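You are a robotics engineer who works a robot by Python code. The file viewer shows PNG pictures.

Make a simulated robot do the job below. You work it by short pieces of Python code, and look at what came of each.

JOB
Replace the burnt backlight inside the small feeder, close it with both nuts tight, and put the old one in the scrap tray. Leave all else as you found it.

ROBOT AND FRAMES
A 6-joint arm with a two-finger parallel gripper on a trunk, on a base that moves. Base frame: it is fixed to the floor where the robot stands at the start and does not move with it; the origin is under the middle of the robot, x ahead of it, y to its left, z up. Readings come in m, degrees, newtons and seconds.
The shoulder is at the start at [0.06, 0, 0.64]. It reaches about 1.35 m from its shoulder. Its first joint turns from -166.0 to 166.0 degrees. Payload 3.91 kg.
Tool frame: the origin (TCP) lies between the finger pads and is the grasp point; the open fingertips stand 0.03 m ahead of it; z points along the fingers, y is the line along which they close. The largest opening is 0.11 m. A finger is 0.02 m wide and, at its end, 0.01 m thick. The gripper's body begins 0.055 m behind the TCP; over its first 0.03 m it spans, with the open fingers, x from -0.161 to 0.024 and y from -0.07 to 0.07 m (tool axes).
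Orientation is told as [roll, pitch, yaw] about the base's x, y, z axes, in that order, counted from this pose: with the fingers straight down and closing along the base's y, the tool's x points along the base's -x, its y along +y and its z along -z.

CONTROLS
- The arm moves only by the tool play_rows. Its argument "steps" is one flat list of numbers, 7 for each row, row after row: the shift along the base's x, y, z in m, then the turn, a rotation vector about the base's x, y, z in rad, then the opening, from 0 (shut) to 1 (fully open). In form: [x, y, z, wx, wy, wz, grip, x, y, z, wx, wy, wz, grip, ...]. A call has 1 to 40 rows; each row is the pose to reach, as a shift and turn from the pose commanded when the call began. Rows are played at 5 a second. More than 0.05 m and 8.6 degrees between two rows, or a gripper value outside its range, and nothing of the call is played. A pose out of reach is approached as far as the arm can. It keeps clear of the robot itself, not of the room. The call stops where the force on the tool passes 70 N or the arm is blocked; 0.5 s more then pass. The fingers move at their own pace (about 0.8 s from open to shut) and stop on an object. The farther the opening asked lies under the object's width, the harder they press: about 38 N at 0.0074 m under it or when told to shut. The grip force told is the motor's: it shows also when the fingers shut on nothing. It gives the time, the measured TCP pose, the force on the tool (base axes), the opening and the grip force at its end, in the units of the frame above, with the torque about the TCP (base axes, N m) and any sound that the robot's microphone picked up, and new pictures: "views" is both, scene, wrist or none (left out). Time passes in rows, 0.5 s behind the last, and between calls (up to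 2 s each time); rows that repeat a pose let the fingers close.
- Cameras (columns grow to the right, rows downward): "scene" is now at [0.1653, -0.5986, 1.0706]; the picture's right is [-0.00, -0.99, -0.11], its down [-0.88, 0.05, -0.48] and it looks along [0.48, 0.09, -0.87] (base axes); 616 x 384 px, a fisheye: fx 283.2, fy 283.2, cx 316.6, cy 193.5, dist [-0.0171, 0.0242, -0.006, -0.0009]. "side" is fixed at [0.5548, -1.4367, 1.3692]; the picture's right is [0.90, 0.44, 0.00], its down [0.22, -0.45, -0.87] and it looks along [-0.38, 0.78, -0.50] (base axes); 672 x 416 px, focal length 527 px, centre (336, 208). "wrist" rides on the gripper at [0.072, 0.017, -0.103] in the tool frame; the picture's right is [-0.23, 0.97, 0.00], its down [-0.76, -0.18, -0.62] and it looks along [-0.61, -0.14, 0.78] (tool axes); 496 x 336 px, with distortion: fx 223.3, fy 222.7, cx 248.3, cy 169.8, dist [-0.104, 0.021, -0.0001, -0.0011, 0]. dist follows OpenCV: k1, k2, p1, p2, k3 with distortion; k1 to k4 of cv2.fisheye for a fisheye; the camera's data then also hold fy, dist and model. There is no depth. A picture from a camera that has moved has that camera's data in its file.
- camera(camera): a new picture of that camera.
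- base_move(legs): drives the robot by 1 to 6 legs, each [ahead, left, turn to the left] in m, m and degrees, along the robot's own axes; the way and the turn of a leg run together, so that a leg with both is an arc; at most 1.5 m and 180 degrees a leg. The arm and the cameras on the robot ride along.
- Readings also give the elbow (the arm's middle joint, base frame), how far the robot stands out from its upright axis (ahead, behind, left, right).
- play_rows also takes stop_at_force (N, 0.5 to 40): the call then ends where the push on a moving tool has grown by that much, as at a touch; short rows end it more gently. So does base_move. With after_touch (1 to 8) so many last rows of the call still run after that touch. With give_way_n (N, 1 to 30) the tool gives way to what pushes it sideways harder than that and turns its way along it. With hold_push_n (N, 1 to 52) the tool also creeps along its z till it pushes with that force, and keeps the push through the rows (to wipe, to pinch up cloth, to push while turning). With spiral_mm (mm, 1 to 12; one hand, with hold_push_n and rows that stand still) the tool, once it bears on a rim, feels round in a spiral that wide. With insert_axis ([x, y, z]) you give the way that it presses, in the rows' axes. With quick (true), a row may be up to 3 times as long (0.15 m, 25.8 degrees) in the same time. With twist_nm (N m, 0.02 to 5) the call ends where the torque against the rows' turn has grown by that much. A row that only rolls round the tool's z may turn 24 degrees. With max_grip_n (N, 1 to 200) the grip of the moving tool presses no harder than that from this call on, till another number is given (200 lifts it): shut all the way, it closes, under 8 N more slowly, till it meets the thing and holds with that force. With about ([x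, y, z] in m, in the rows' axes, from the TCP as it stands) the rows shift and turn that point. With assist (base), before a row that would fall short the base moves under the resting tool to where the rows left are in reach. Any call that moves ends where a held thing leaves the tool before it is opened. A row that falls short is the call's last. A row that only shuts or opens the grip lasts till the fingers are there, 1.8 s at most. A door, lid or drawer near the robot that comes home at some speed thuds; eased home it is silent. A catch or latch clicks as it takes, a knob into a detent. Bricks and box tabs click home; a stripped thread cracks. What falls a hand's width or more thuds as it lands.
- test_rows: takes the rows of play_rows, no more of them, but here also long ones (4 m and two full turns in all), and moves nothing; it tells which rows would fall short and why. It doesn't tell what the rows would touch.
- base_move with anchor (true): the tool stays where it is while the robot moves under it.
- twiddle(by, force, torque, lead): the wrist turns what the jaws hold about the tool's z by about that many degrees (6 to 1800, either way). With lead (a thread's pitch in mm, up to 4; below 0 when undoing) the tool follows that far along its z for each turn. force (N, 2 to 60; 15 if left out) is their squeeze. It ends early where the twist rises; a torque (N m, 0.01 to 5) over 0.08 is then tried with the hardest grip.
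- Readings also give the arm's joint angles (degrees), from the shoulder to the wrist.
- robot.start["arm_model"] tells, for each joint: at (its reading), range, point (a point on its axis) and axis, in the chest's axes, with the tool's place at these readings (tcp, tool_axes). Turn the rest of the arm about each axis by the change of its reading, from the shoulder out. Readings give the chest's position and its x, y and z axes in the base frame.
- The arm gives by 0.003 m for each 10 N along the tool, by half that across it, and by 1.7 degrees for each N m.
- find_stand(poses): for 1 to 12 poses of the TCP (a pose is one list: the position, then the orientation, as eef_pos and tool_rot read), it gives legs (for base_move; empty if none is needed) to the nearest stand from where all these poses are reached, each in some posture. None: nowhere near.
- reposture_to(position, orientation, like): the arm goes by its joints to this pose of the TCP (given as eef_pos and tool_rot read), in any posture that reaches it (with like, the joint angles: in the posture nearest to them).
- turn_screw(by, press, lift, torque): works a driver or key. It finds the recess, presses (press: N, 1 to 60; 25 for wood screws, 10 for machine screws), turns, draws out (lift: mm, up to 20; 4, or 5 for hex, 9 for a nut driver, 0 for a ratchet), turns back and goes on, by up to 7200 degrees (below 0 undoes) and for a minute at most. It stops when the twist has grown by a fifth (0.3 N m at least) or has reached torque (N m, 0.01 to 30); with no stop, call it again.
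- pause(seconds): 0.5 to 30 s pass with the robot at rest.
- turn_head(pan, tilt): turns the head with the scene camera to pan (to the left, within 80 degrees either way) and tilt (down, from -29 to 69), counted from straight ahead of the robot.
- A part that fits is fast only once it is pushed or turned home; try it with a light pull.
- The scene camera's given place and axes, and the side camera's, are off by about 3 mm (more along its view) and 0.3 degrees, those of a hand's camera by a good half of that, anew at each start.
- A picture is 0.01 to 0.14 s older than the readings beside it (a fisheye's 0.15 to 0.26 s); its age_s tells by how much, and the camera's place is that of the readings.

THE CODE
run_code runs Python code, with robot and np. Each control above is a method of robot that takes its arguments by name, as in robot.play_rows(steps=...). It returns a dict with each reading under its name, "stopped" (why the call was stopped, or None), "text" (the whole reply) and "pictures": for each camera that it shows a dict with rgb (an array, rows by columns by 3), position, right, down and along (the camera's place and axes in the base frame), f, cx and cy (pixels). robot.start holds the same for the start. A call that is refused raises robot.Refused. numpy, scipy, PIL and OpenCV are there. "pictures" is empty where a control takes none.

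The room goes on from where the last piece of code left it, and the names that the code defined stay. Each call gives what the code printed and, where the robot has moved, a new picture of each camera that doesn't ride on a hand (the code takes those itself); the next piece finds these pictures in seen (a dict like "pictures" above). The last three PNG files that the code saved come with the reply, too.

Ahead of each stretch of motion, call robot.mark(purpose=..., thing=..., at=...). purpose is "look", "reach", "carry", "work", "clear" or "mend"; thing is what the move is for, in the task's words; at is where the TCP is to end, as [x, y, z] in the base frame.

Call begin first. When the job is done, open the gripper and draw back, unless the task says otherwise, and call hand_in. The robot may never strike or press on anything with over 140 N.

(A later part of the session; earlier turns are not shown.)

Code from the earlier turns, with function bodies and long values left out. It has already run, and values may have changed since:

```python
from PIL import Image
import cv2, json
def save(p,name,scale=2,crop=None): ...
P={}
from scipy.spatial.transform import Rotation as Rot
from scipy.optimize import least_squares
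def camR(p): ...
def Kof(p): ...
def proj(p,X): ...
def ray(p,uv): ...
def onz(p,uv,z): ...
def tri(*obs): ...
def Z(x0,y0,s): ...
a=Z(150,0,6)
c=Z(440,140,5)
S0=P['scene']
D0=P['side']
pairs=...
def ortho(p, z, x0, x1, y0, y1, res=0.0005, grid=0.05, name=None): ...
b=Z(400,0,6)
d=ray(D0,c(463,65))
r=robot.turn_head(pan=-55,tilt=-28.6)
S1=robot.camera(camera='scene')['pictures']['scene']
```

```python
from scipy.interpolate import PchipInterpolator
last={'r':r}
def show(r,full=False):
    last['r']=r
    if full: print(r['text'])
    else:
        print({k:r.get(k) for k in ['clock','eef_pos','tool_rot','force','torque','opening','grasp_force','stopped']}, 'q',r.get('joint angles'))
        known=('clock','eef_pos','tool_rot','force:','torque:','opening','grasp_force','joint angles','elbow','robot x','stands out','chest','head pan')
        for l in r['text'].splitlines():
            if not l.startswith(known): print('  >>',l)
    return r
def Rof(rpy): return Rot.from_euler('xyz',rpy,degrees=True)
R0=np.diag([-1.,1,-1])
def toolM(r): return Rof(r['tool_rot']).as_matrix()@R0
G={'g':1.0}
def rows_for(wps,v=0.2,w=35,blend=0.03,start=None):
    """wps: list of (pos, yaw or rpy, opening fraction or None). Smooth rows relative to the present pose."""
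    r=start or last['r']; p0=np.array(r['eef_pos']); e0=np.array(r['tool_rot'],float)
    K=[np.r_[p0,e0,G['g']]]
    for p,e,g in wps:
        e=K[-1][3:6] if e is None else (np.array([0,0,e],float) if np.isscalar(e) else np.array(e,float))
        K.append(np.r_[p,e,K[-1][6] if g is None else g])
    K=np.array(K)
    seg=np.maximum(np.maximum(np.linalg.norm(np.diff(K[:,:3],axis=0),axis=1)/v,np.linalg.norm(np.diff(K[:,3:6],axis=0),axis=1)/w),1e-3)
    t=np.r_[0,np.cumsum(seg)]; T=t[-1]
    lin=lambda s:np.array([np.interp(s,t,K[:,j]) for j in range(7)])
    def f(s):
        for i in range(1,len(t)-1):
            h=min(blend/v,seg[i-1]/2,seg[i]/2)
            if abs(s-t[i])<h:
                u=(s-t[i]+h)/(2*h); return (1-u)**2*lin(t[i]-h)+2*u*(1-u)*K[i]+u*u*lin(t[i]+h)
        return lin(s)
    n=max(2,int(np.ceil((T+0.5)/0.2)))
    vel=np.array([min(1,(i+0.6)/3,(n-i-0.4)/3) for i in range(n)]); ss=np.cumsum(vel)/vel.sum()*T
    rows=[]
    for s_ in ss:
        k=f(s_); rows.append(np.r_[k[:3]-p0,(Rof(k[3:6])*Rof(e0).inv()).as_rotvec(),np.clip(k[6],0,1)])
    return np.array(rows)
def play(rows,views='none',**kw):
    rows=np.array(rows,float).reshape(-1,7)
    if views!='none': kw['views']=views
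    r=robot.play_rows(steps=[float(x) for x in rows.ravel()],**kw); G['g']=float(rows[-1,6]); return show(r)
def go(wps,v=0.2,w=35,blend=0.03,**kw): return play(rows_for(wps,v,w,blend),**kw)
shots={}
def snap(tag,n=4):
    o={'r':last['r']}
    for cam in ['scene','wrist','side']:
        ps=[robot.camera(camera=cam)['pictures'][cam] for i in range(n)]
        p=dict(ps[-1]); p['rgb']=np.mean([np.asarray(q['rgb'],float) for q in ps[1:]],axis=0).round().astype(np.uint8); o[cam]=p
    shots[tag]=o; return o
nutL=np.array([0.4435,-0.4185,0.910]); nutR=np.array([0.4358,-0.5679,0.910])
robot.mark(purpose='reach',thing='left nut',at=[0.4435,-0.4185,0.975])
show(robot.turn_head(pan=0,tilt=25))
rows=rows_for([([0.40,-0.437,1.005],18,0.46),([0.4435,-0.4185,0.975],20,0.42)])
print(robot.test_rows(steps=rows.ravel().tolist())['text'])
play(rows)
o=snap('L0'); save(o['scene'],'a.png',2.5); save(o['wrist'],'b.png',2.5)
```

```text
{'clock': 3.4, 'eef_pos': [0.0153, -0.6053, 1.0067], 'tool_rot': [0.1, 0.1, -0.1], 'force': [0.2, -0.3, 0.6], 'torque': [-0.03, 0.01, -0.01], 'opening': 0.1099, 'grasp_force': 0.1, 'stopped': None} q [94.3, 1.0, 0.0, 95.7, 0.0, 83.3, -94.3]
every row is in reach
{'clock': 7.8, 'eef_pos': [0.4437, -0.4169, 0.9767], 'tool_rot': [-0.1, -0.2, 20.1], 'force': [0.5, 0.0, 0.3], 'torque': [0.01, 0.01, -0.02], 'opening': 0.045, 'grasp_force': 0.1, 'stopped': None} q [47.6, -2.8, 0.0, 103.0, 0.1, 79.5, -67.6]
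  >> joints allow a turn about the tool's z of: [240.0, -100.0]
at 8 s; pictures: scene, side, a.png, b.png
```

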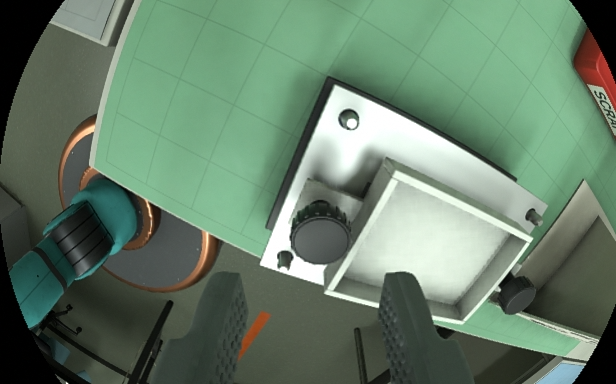

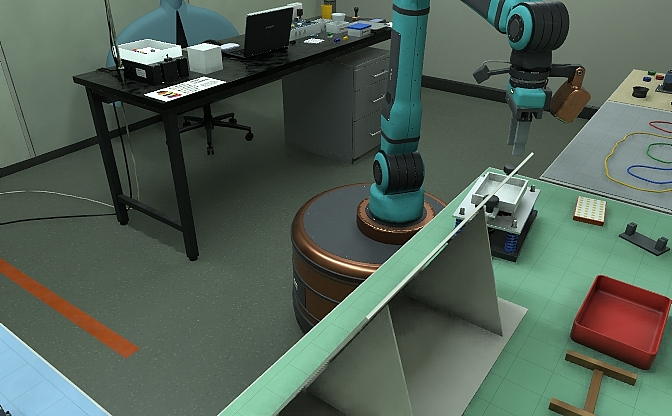

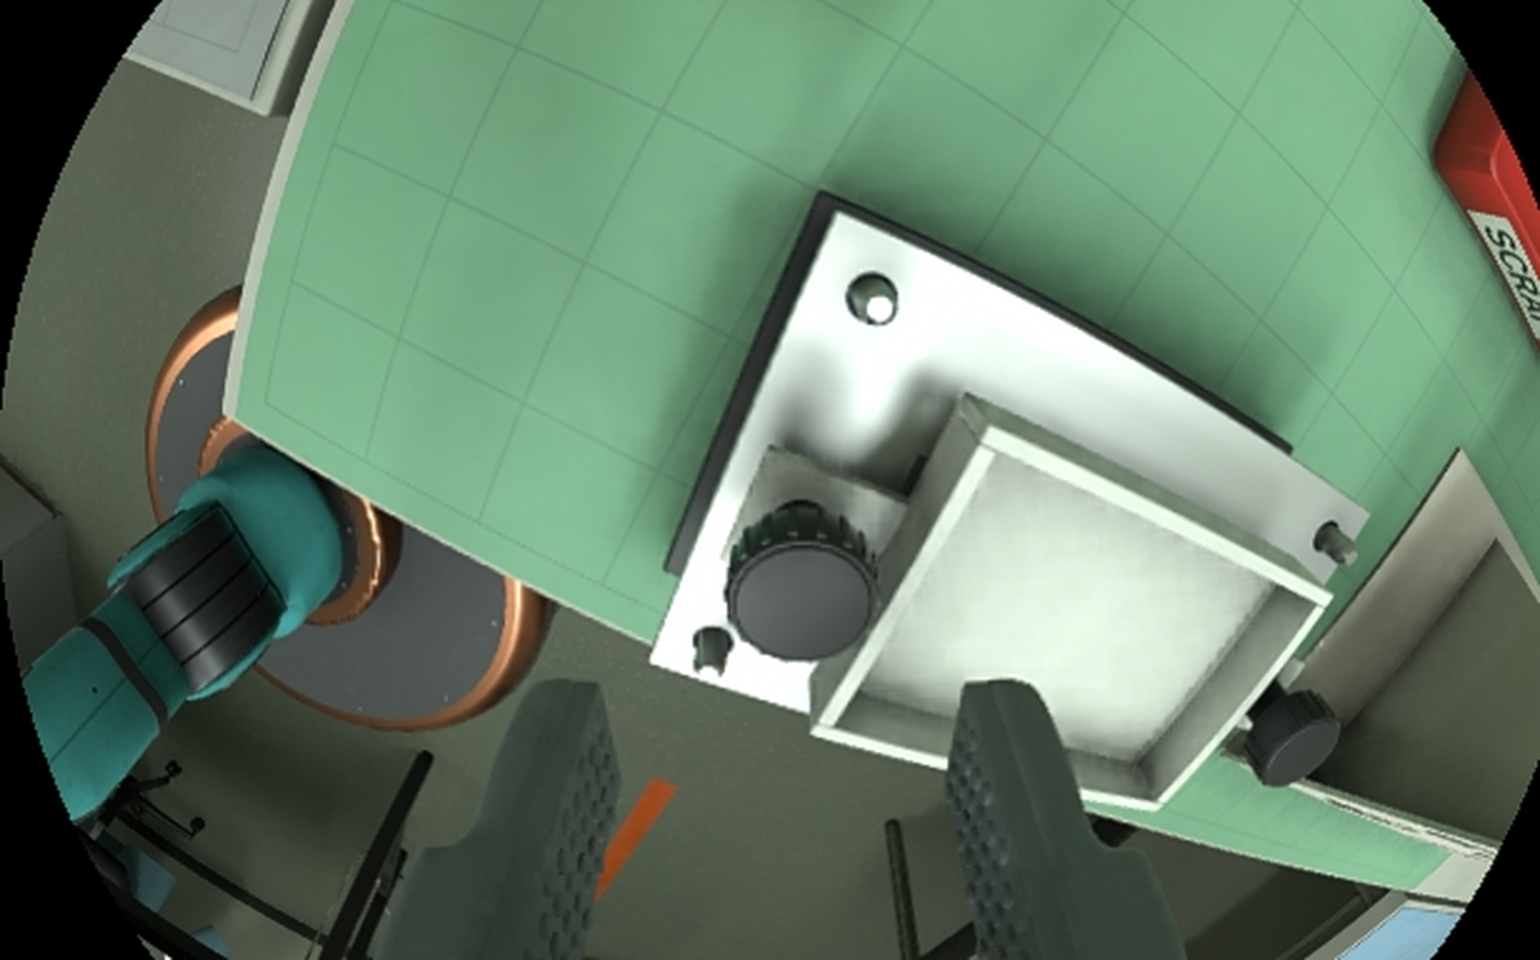

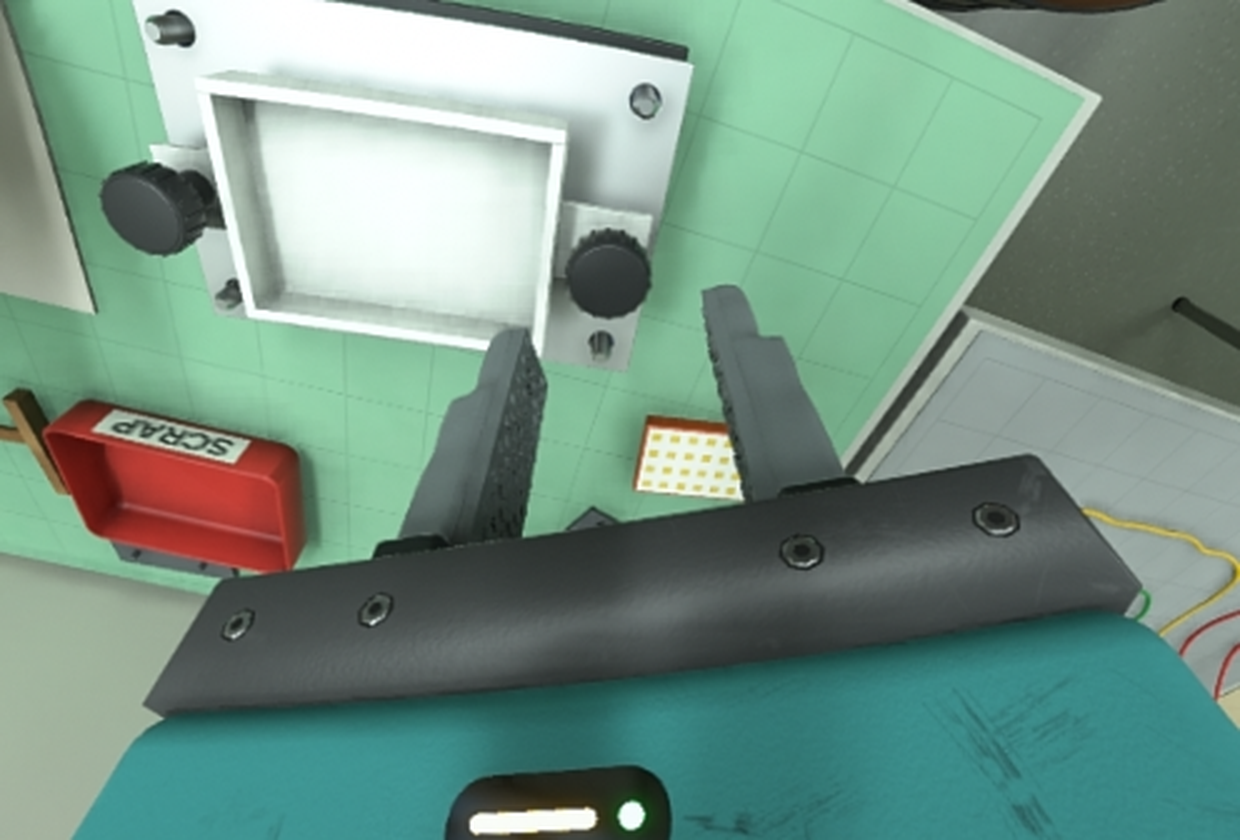

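```python
def view(p,name,crop,scale,lines=(),pts=(),gamma=1.0):
    im=np.asarray(p['rgb']).astype(float)
    if gamma!=1: im=255*(im/255)**gamma
    im=Image.fromarray(im.astype(np.uint8)).crop(crop); im=np.array(im.resize((im.width*scale,im.height*scale),Image.BICUBIC))
    tf=lambda X:(proj(p,X)+0.5-crop[:2])*scale-0.5
    for L in lines:
        L=np.array(L); D=np.vstack([np.linspace(L[i],L[i+1],8) for i in range(len(L)-1)])
        cv2.polylines(im,[(tf(D)*16).round().astype(np.int32)],False,(255,0,255),1,cv2.LINE_AA,4)
    for X in pts:
        u=tf(X)[0]; cv2.drawMarker(im,(int(round(u[0])),int(round(u[1]))),(255,0,0),0,9,1)
    if name: Image.fromarray(im).save(name)
    return im
def fingers(r):
    M=toolM(r);p=np.array(r['eef_pos']);h=r['opening']/2
    return [np.array([[-.01,s*h,0],[-.01,s*h,.03],[.01,s*h,.03],[.01,s*h,0]])@M.T+p for s in(-1,1)]
def circ(cn,rad,n=36): 
    t=np.linspace(0,2*np.pi,n+1); return np.array(cn)+rad*np.c_[np.cos(t),np.sin(t),0*t]
o=shots['L0']; print(last['r']['text'])
for cam in('scene','wrist'):
    print(cam,(o[cam]['position']-o['r']['eef_pos'])@toolM(o['r']), toolM(o['r']).T@camR(o[cam]))
view(o['scene'],'a.png',(190,150,450,384),5,fingers(o['r'])+[circ(nutL,.014)],gamma=.7)
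view(o['wrist'],'b.png',(170,60,330,220),7,fingers(o['r'])+[circ(nutL,.014)],gamma=.7)
```

```text
clock: 7.8
eef_pos: [0.4437, -0.4169, 0.9767]
tool_rot: [-0.1, -0.2, 20.1]
force: [0.5, 0.0, 0.3]
torque: [0.01, 0.01, -0.02]
opening: 0.045
grasp_force: 0.1
joint angles: [47.6, -2.8, 0.0, 103.0, 0.1, 79.5, -67.6]
elbow: [0.0697, -0.0137, 1.2355]
joints allow a turn about the tool's z of: [240.0, -100.0]
robot x, y, heading: [0.0003, -0.0007, 0.0]
stands out: [0.561, 0.305, 0.305, 0.481]
chest position: [0.0602, -0.0009, 0.6397]
chest axes: [[1.0, 0.0, -0.0022], [0.0, 1.0, 0.0014], [0.0022, -0.0014, 1.0]]
head pan, tilt: [0.1, 25.1]
scene [-0.0689 -0.0007 -0.0369] [[ 0.0014  0.9049  0.4257]
 [-1.      0.0006  0.002 ]
 [ 0.0015 -0.4257  0.9049]]
wrist [ 0.0734  0.0167 -0.1031] [[-0.2303 -0.7621 -0.6051]
 [ 0.9731 -0.1801 -0.1434]
 [ 0.0003 -0.6219  0.7831]]
at 8 s; pictures: a.png, b.png
```

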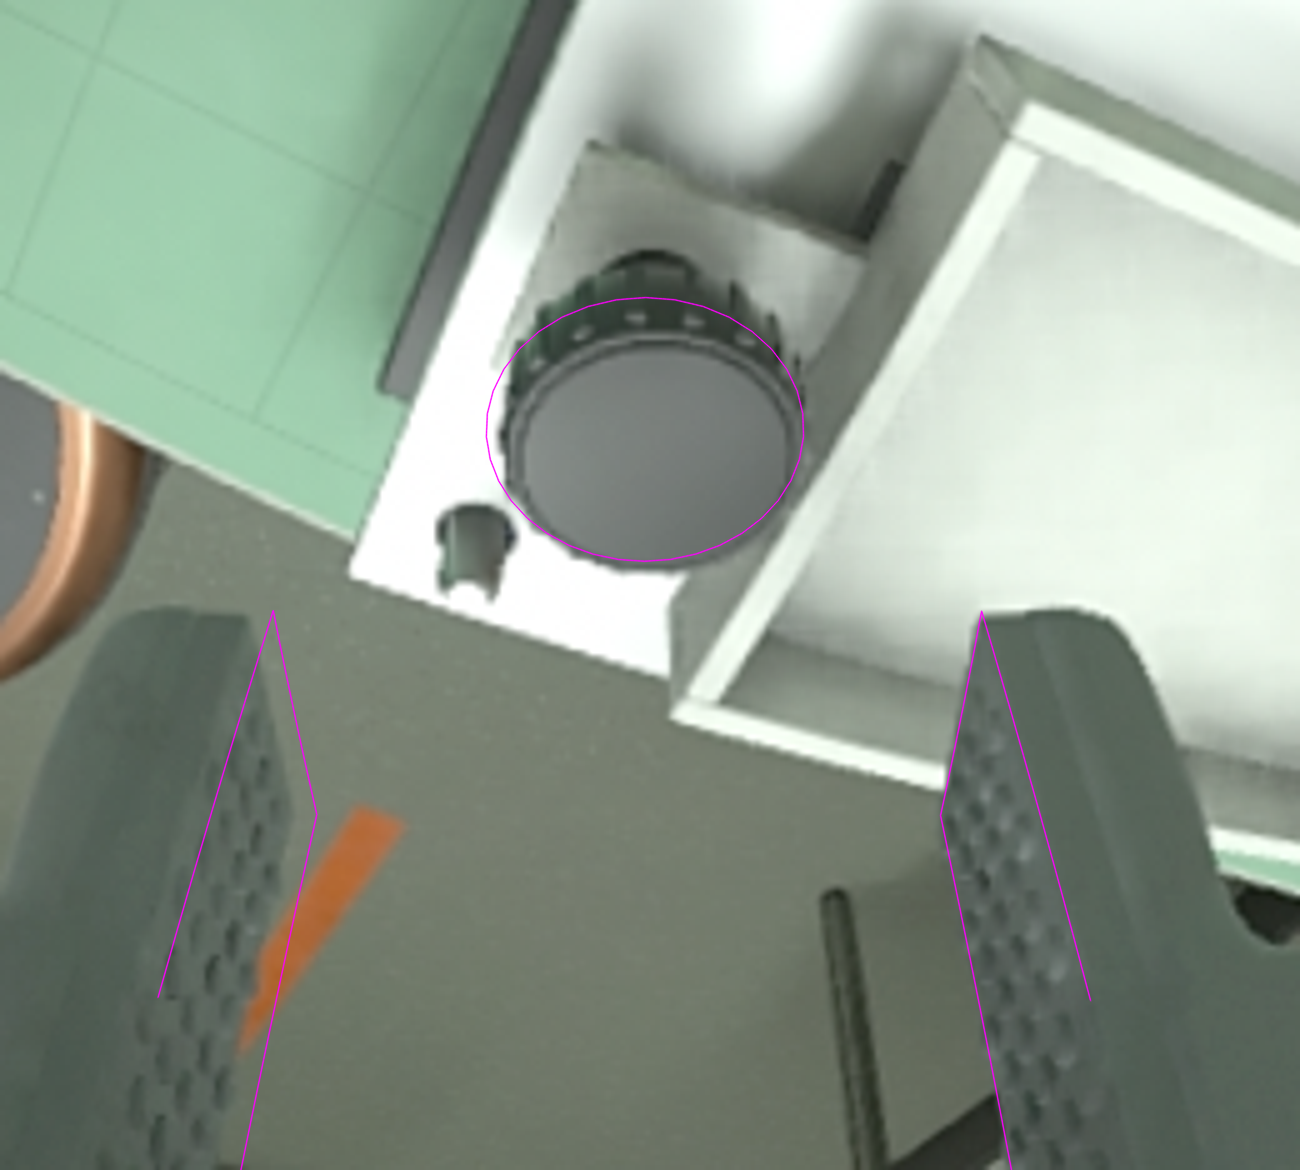

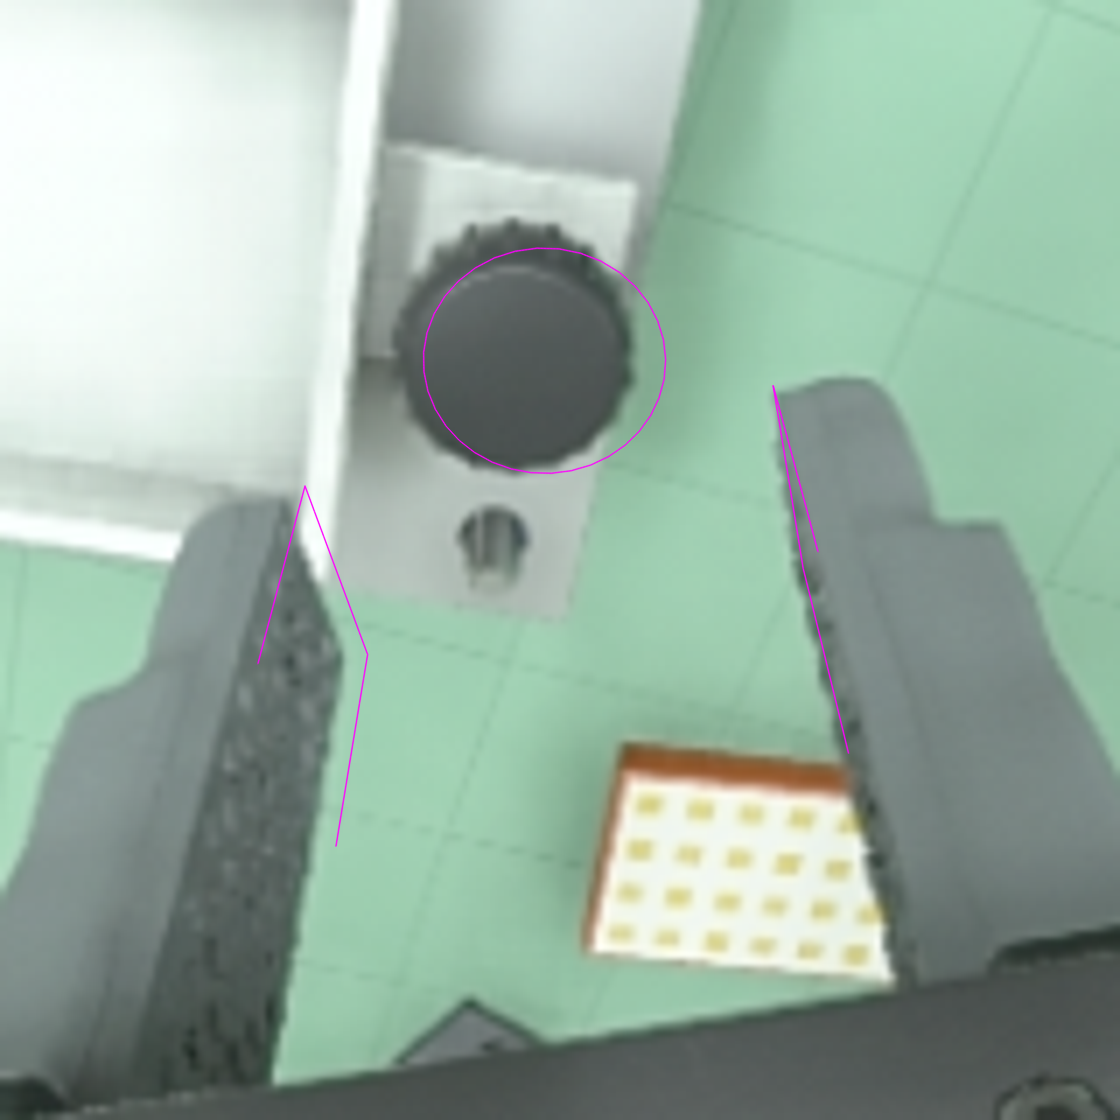

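```python
view(o['scene'],'a.png',(310,60,570,340),5,gamma=.8)
view(o['wrist'],'b.png',(30,0,290,160),6,gamma=1.0)
```

```text
at 8 s; pictures: a.png, b.png
```

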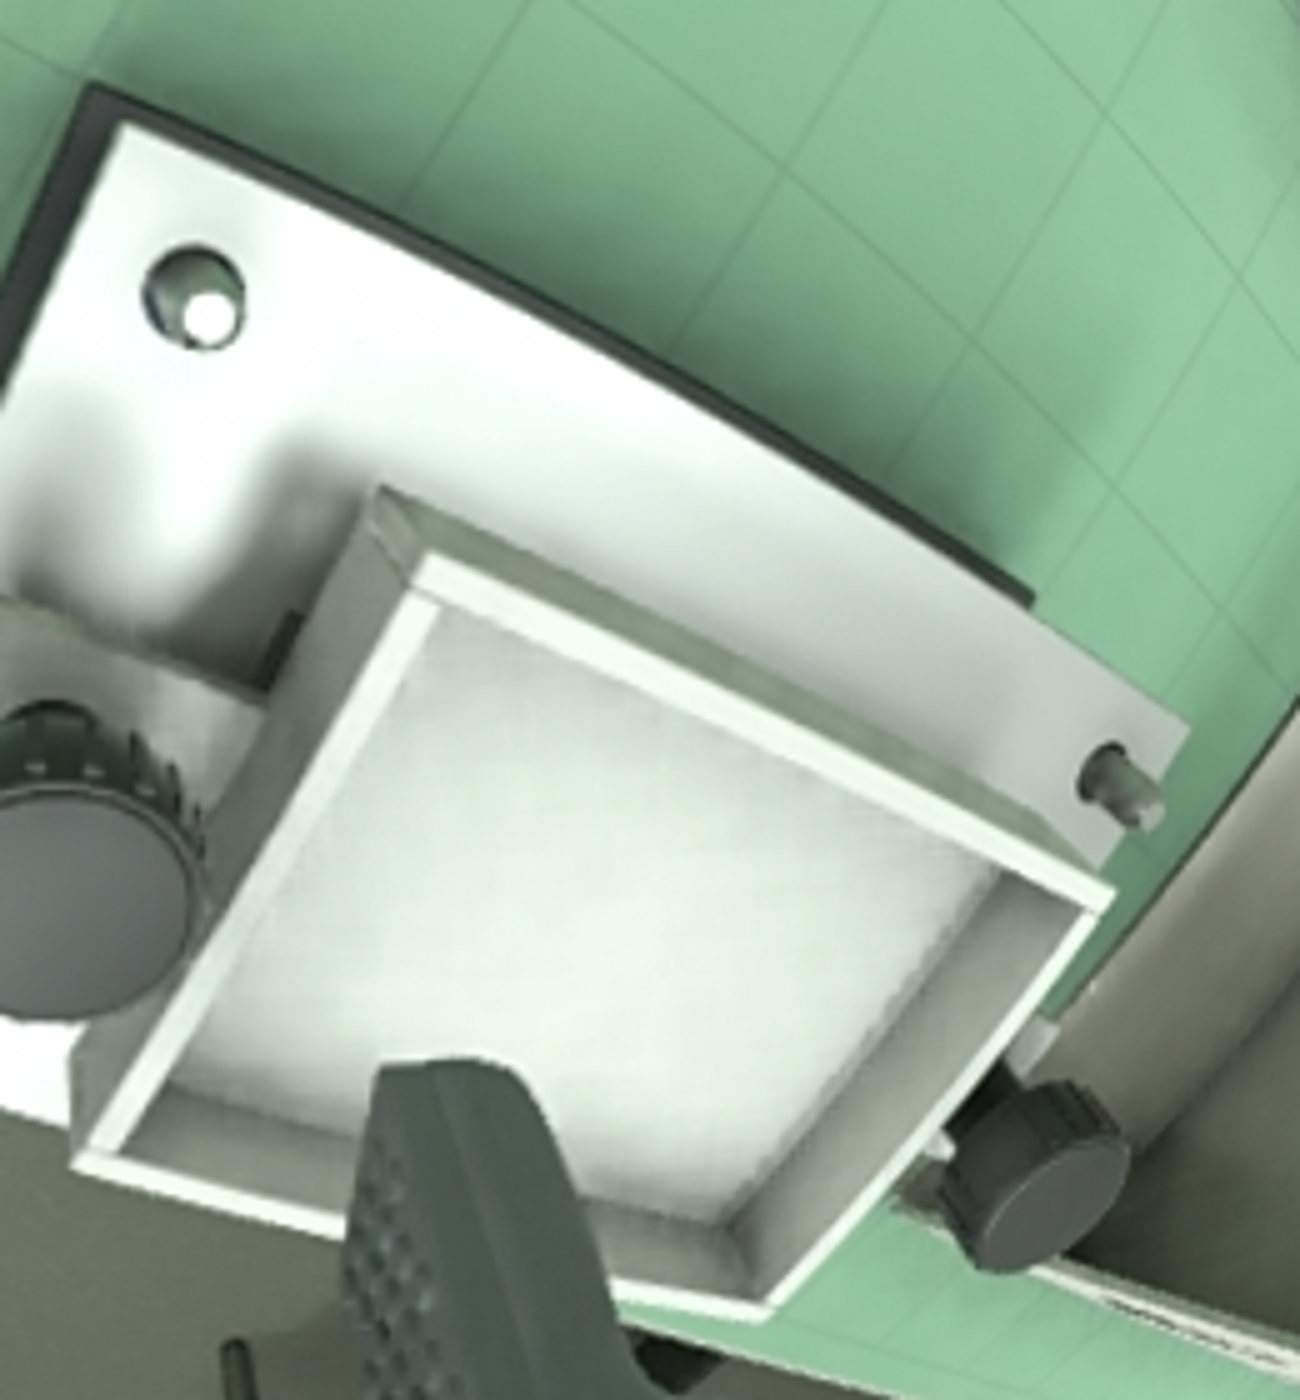

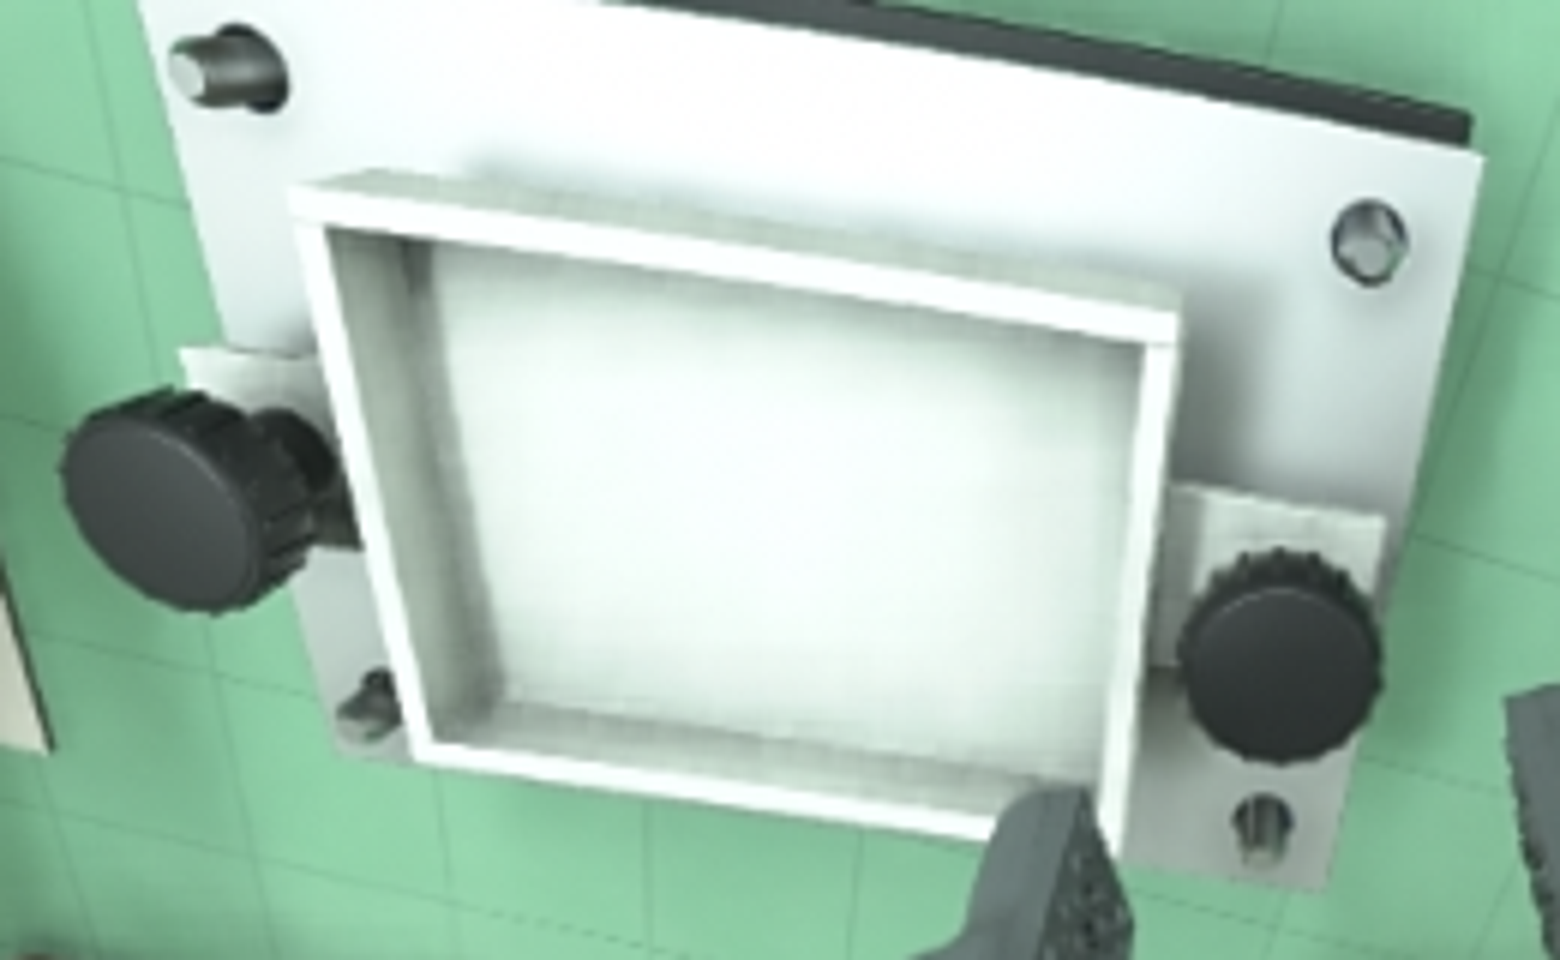

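```python
CAL={'scene':np.zeros(6),'wrist':np.zeros(6),'side':np.zeros(6)}
def kind(p): return {'fisheye':'scene','radial':'wrist'}.get(p.get('model'),'side')
def cor(p,cal=None):
    if p.get('_c'): p=p['_c']
    k=(cal or CAL)[kind(p)]; R=camR(p); q=dict(p); q['_c']=p
    q['position']=p['position']+R@k[:3]; R2=R@Rot.from_rotvec(k[3:]).as_matrix()
    q['right'],q['down'],q['along']=R2.T; return q
s1=Z(190,150,5);s2=Z(310,60,5);w1=Z(170,60,7);w2=Z(30,0,6);f25=Z(0,0,2.5)
SL,WL=o['scene'],o['wrist']
OBS={k:[(S0,u,0.6),(D0,v,0.6)] for k,(u,v) in pairs.items() if k not in('stand c1','nutL','nutR')}
def add(k,p,uv,sig=0.35): OBS.setdefault(k,[]).append((p,uv,sig))
add('tray BL',SL,s2(430,550));add('tray FL',SL,s2(70,1166));add('tray BR',SL,s2(1117,892));add('tray FR',SL,s2(765,1322))
add('plate BL',SL,s2(123,121));add('plate BR',SL,s2(1190,727));add('plate FL',SL,s1(349,575));add('pin BL',SL,s2(209,318));add('pin BR',SL,s2(1150,814),.6);add('pin FL',SL,s1(470,597),.6)
add('table corner',SL,f25(222,415),.6)
add('tray FL',WL,w2(1180,313));add('tray FR',WL,w2(288,185));add('tray BR',WL,w2(415,760))
add('plate FL',WL,w2(1485,155));add('plate BL',WL,w2(1327,892));add('plate BR',WL,w2(337,755),.6);add('pin BL',WL,w2(1262,855),.5);add('pin BR',WL,w2(352,727),.6);add('pin FL',WL,w2(1374,252),.5)
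add('table corner',WL,f25(1102,97),.6)
add('foot',WL,w2(52,755),.6);add('foot',D0,c(440,848),.6);add('foot',S0,b(30,372),.6);add('foot',SL,f25(1461,448),.6)
add('newBL FR',WL,w1(623,775),.5);add('newBL FR',D0,c(668,377),.6);add('newBL BR',WL,w1(590,952),.5);add('newBL BR',D0,c(818,410),.6)
add('nutL',WL,w2(1281,672),.6);add('nutL',SL,s1(654,456),.6);add('nutR',WL,w2(158,521),.6);add('nutR',SL,s2(1056,1209),.6)
FING=[(o['r'],SL,(-1,1),s1(248,615)),(o['r'],SL,(1,1),s1(292,815)),(o['r'],SL,(-1,-1),s1(981,614)),(o['r'],SL,(1,-1),s1(941,815)),
      (o['r'],WL,(1,-1),w1(283,497)),(o['r'],WL,(-1,-1),w1(343,655)),(o['r'],WL,(1,1),w1(774,394))]
def BA(verbose=True):
    keys=[k for k in OBS if len(OBS[k])>1]
    X0=np.array([tri(*[(p,u) for p,u,_ in OBS[k]])[0] for k in keys])
    def un(x): return {'scene':x[:6],'wrist':x[6:12],'side':x[12:18]},x[18:21],x[21:].reshape(-1,3)
    def res(x):
        cal,fg,X=un(x); out=[]; cache={}
        def cc(p):
            if id(p) not in cache: cache[id(p)]=cor(p,cal)
            return cache[id(p)]
        for k,Xk in zip(keys,X):
            for p,u,sg in OBS[k]: out+=list((proj(cc(p),Xk)[0]-u)/sg)
        for r,p,(sx,sy),u in FING:
            Xf=toolM(r)@[sx*(.01+fg[0]),sy*(r['opening']/2+fg[1]),.03+fg[2]]+r['eef_pos']; out+=list((proj(cc(p),Xf)[0]-u)/0.5)
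        out+=list(x[:6]/[.002,.002,.003,.005,.005,.005])+list(x[6:12]/[.0012,.0012,.002,.003,.003,.003])+list(x[12:18]/[.002,.002,.004,.005,.005,.005])+list(fg/[.0005,.001,.0005])
        return np.array(out)
    s=least_squares(res,np.r_[np.zeros(21),X0.ravel()],loss='soft_l1',x_scale=0.001)
    cal,fg,X=un(s.x); CAL.update(cal)
    print('rms',np.sqrt(np.mean(s.fun**2)),cal,'fing',fg)
    if verbose:
        for k,Xk in zip(keys,X): print(k,Xk,[np.round(proj(cor(p),Xk)[0]-u,1).tolist() for p,u,_ in OBS[k]])
    return dict(zip(keys,X))
PT=BA()
```

```text
rms 0.47406803736290115 {'scene': array([0.0009, 0.0004, 0.    , 0.0003, 0.0007, 0.0023]), 'wrist': array([ 0.0005, -0.0003,  0.0013,  0.0015,  0.0047, -0.0012]), 'side': array([ 0.0005, -0.0004,  0.0004,  0.0025, -0.0016,  0.0025])} fing [-0.0003  0.0008 -0.0006]
tray FL [ 0.4022 -0.4378  0.8997] [[-0.7, 0.9], [-0.4, -0.2], [0.1, 0.0], [0.0, 0.1]]
tray BL [ 0.4812 -0.4421  0.8993] [[0.5, -0.2], [0.3, 0.0], [-0.1, 0.0]]
tray BR [ 0.4758 -0.551   0.8998] [[0.1, -0.0], [-0.5, -0.0], [0.2, 0.0], [0.2, -0.1]]
tray FR [ 0.3968 -0.5472  0.8997] [[-0.3, 0.4], [0.3, -0.2], [-0.3, -0.1], [-0.5, 0.2]]
plate BR [ 0.4955 -0.5889  0.867 ] [[-0.0, 0.1], [0.6, 0.0], [0.1, 0.1], [0.2, -0.3]]
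plate FR [ 0.3724 -0.5838  0.8686] [[-0.1, -0.1], [-0.1, 0.1]]
post1 [ 0.6818 -0.397   0.8285] [[-0.3, -0.5], [-0.2, 0.5]]
post2 [ 0.7338 -0.4305  0.8289] [[-0.3, -0.5], [-0.2, 0.4]]
newBL FL [ 0.5785 -0.2885  0.8132] [[0.1, 0.1], [0.0, -0.1]]
base BR [ 0.498  -0.5921  0.8179] [[-0.1, -0.2], [-0.2, 0.2]]
table corner [ 0.3668 -0.2008  0.8021] [[-0.2, -0.0], [-0.1, -0.1], [0.2, -0.1], [0.0, 0.0]]
stand c2 [ 0.664  -0.4096  0.8049] [[0.2, 0.3], [0.2, -0.4]]
stand c3 [ 0.7301 -0.452   0.8059] [[-0.1, -0.1], [-0.0, 0.1]]
plate BL [ 0.5051 -0.4059  0.8669] [[0.1, 0.0], [0.2, -0.0]]
plate FL [ 0.3823 -0.4     0.868 ] [[0.1, 0.0], [0.1, 0.0]]
pin BL [ 0.4906 -0.4193  0.88  ] [[0.0, 0.0], [0.1, -0.0]]
pin BR [ 0.4827 -0.5752  0.8794] [[0.1, 0.0], [0.0, -0.1]]
pin FL [ 0.395  -0.4143  0.8802] [[-0.4, -0.0], [-0.4, 0.0]]
foot [ 0.5401 -0.7133  0.8045] [[-0.2, -0.1], [0.5, -0.4], [0.1, 0.8], [0.1, -0.1]]
newBL FR [ 0.5771 -0.3842  0.8142] [[-0.0, -0.1], [0.1, -0.1]]
newBL BR [ 0.6335 -0.3835  0.8127] [[0.0, 0.1], [-0.1, 0.1]]
nutL [ 0.4428 -0.4206  0.9113] [[0.1, -0.0], [0.1, 0.0]]
nutR [ 0.4354 -0.5684  0.9124] [[0.2, -0.2], [0.3, 0.1]]
at 8 s; pictures: none, as the robot has not moved
```

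```python
_snap=snap
def snap(tag,n=4):
    o=_snap(tag,n)
    for cam in['scene','wrist','side']: o[cam]=cor(o[cam])
    return o
nutL=np.array([0.4427,-0.4206,0.9115]); nutR=np.array([0.4354,-0.5684,0.912])
robot.mark(purpose='reach',thing='left nut',at=[0.4427,-0.4206,0.932])
go([([0.4427,-0.4206,0.955],20,0.38),([0.4427,-0.4206,0.932],20,0.35)],v=0.06)
o=snap('L1')
view(o['scene'],'a.png',(190,150,450,384),5,fingers(o['r'])+[circ(nutL,.0117)],gamma=.7)
view(o['wrist'],'b.png',(170,60,330,220),7,fingers(o['r'])+[circ(nutL,.0117)],gamma=.7)
```

```text
{'clock': 9.6, 'eef_pos': [0.442, -0.4223, 0.9313], 'tool_rot': [0.2, -0.1, 20.0], 'force': [0.7, 0.3, 0.2], 'torque': [0.02, -0.02, 0.0], 'opening': 0.0388, 'grasp_force': 0.1, 'stopped': None} q [48.0, -2.0, 0.0, 106.8, 0.1, 75.1, -68.0]
  >> joints allow a turn about the tool's z of: [240.0, -100.0]
at 10 s; pictures: scene, side, a.png, b.png
```

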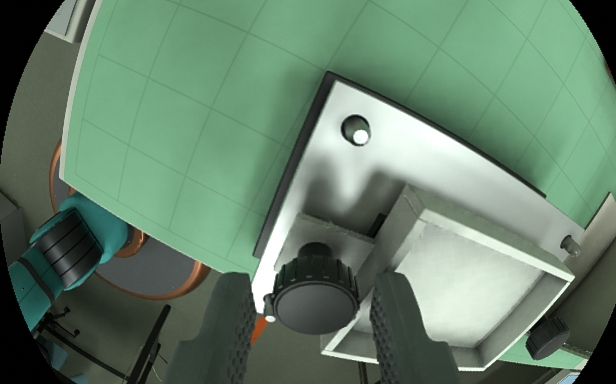

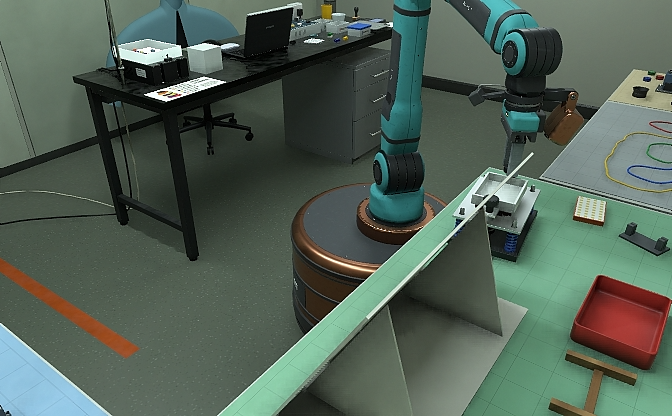

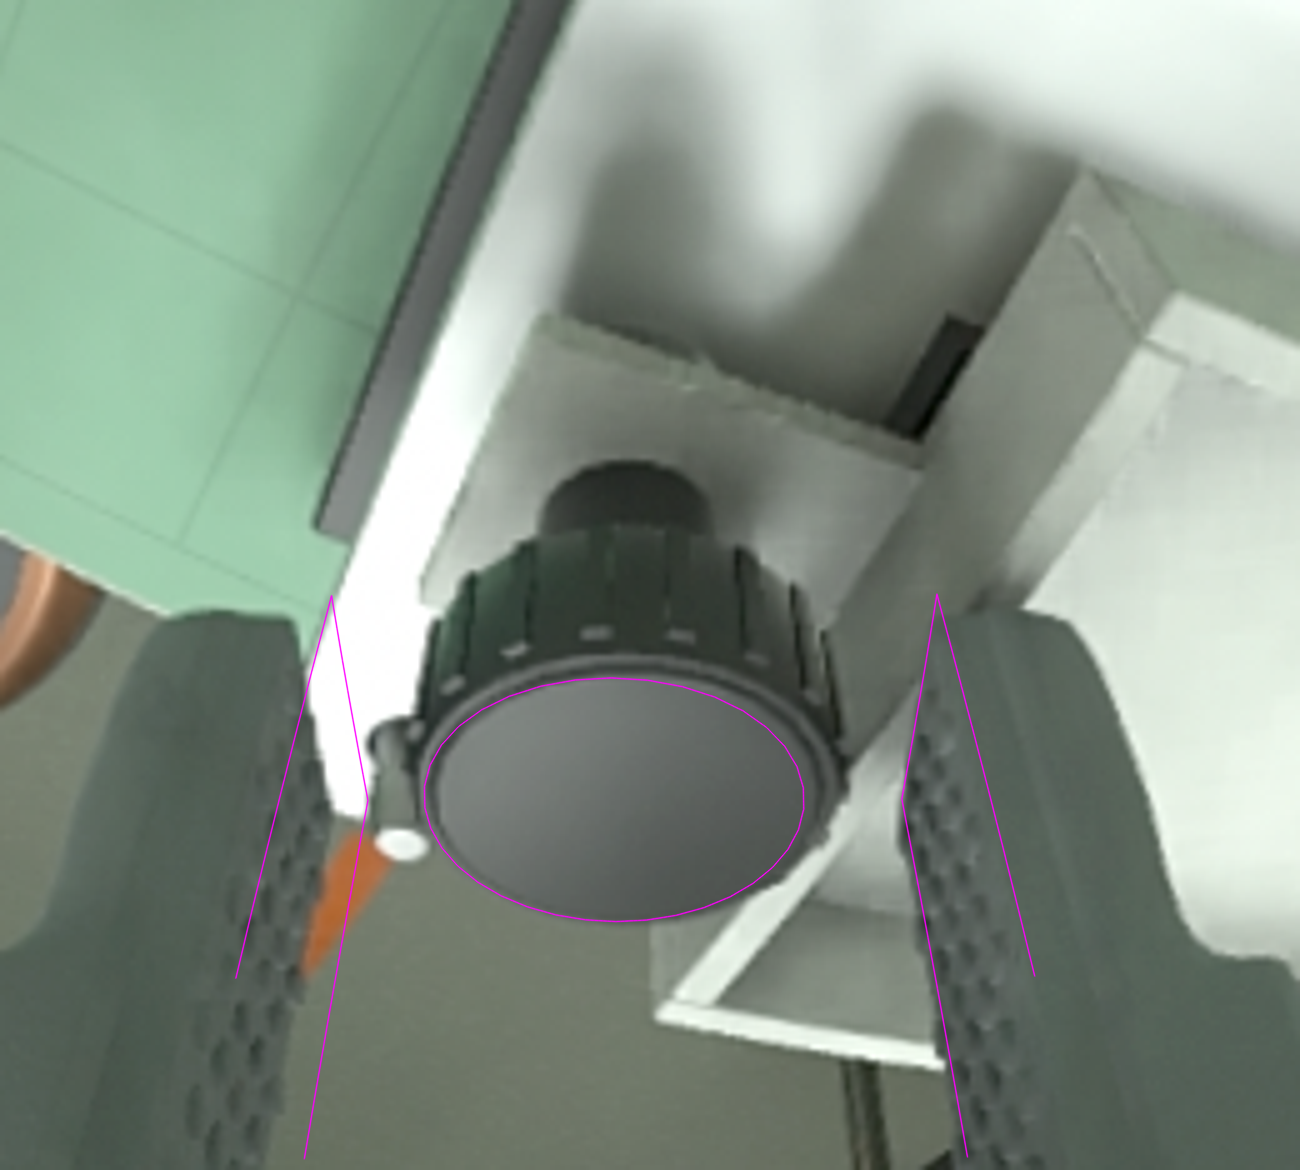

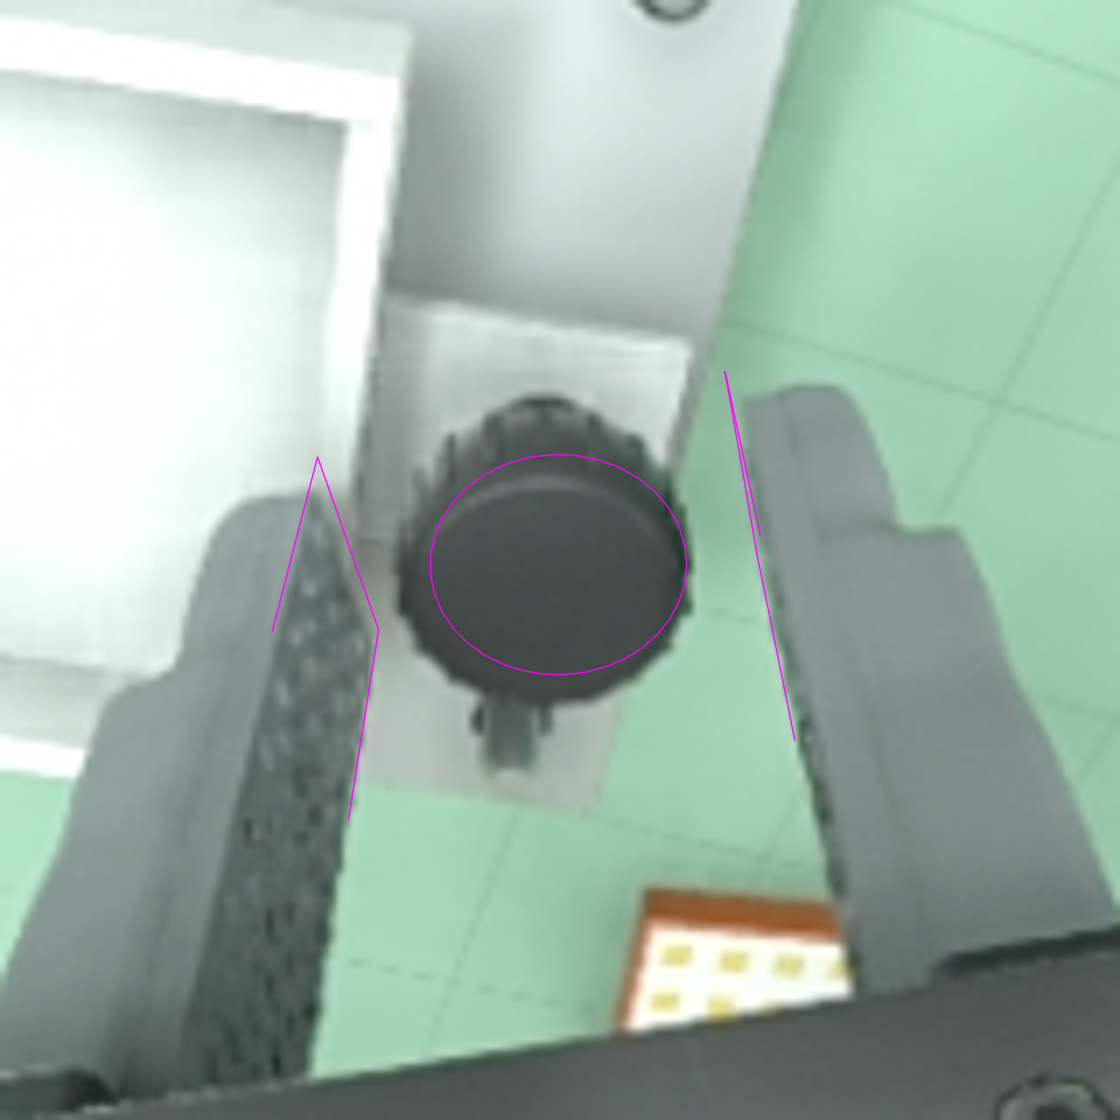

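```python
raw=lambda p:p.get('_c',p)
for t,oo in [('start',{'r':robot.start,'scene':P['scene'],'wrist':P['wrist']}),('L0',shots['L0']),('L1',shots['L1'])]:
    w_,s_=raw(oo['wrist']),raw(oo['scene']); r=oo['r']
    print(t,'wrist in tool',(w_['position']-r['eef_pos'])@toolM(r),'scene in wrist',(s_['position']-w_['position'])@camR(w_),
      np.degrees(Rot.from_matrix(toolM(r).T@camR(w_)).as_rotvec()),np.degrees(Rot.from_matrix(camR(s_).T@camR(w_)).as_rotvec()), w_['position'])
rr=robot.camera(camera='wrist'); print(rr['text']); print(rr.keys())
```

```text
start wrist in tool [ 0.0724  0.0167 -0.1033] scene in wrist [0.0409 0.1467 0.1669] [-27.3307 -34.4533  98.7171] [ -18.3593   15.739  -170.6741] [-0.0569 -0.5886  1.1101]
L0 wrist in tool [ 0.0734  0.0167 -0.1031] scene in wrist [0.0158 0.0704 0.1405] [-27.2797 -34.5192  98.9374] [  -2.3879   87.9913 -141.7656] [ 0.3686 -0.4264  1.0795]
L1 wrist in tool [ 0.0719  0.0169 -0.1043] scene in wrist [0.0166 0.0692 0.1393] [-27.2678 -34.6883  98.6708] [  -2.4579   88.1442 -141.798 ] [ 0.3686 -0.4314  1.0355]
taken
dict_keys(['stopped', 'text', 'taken', 'pictures'])
at 10 s; pictures: none, as the robot has not moved
```

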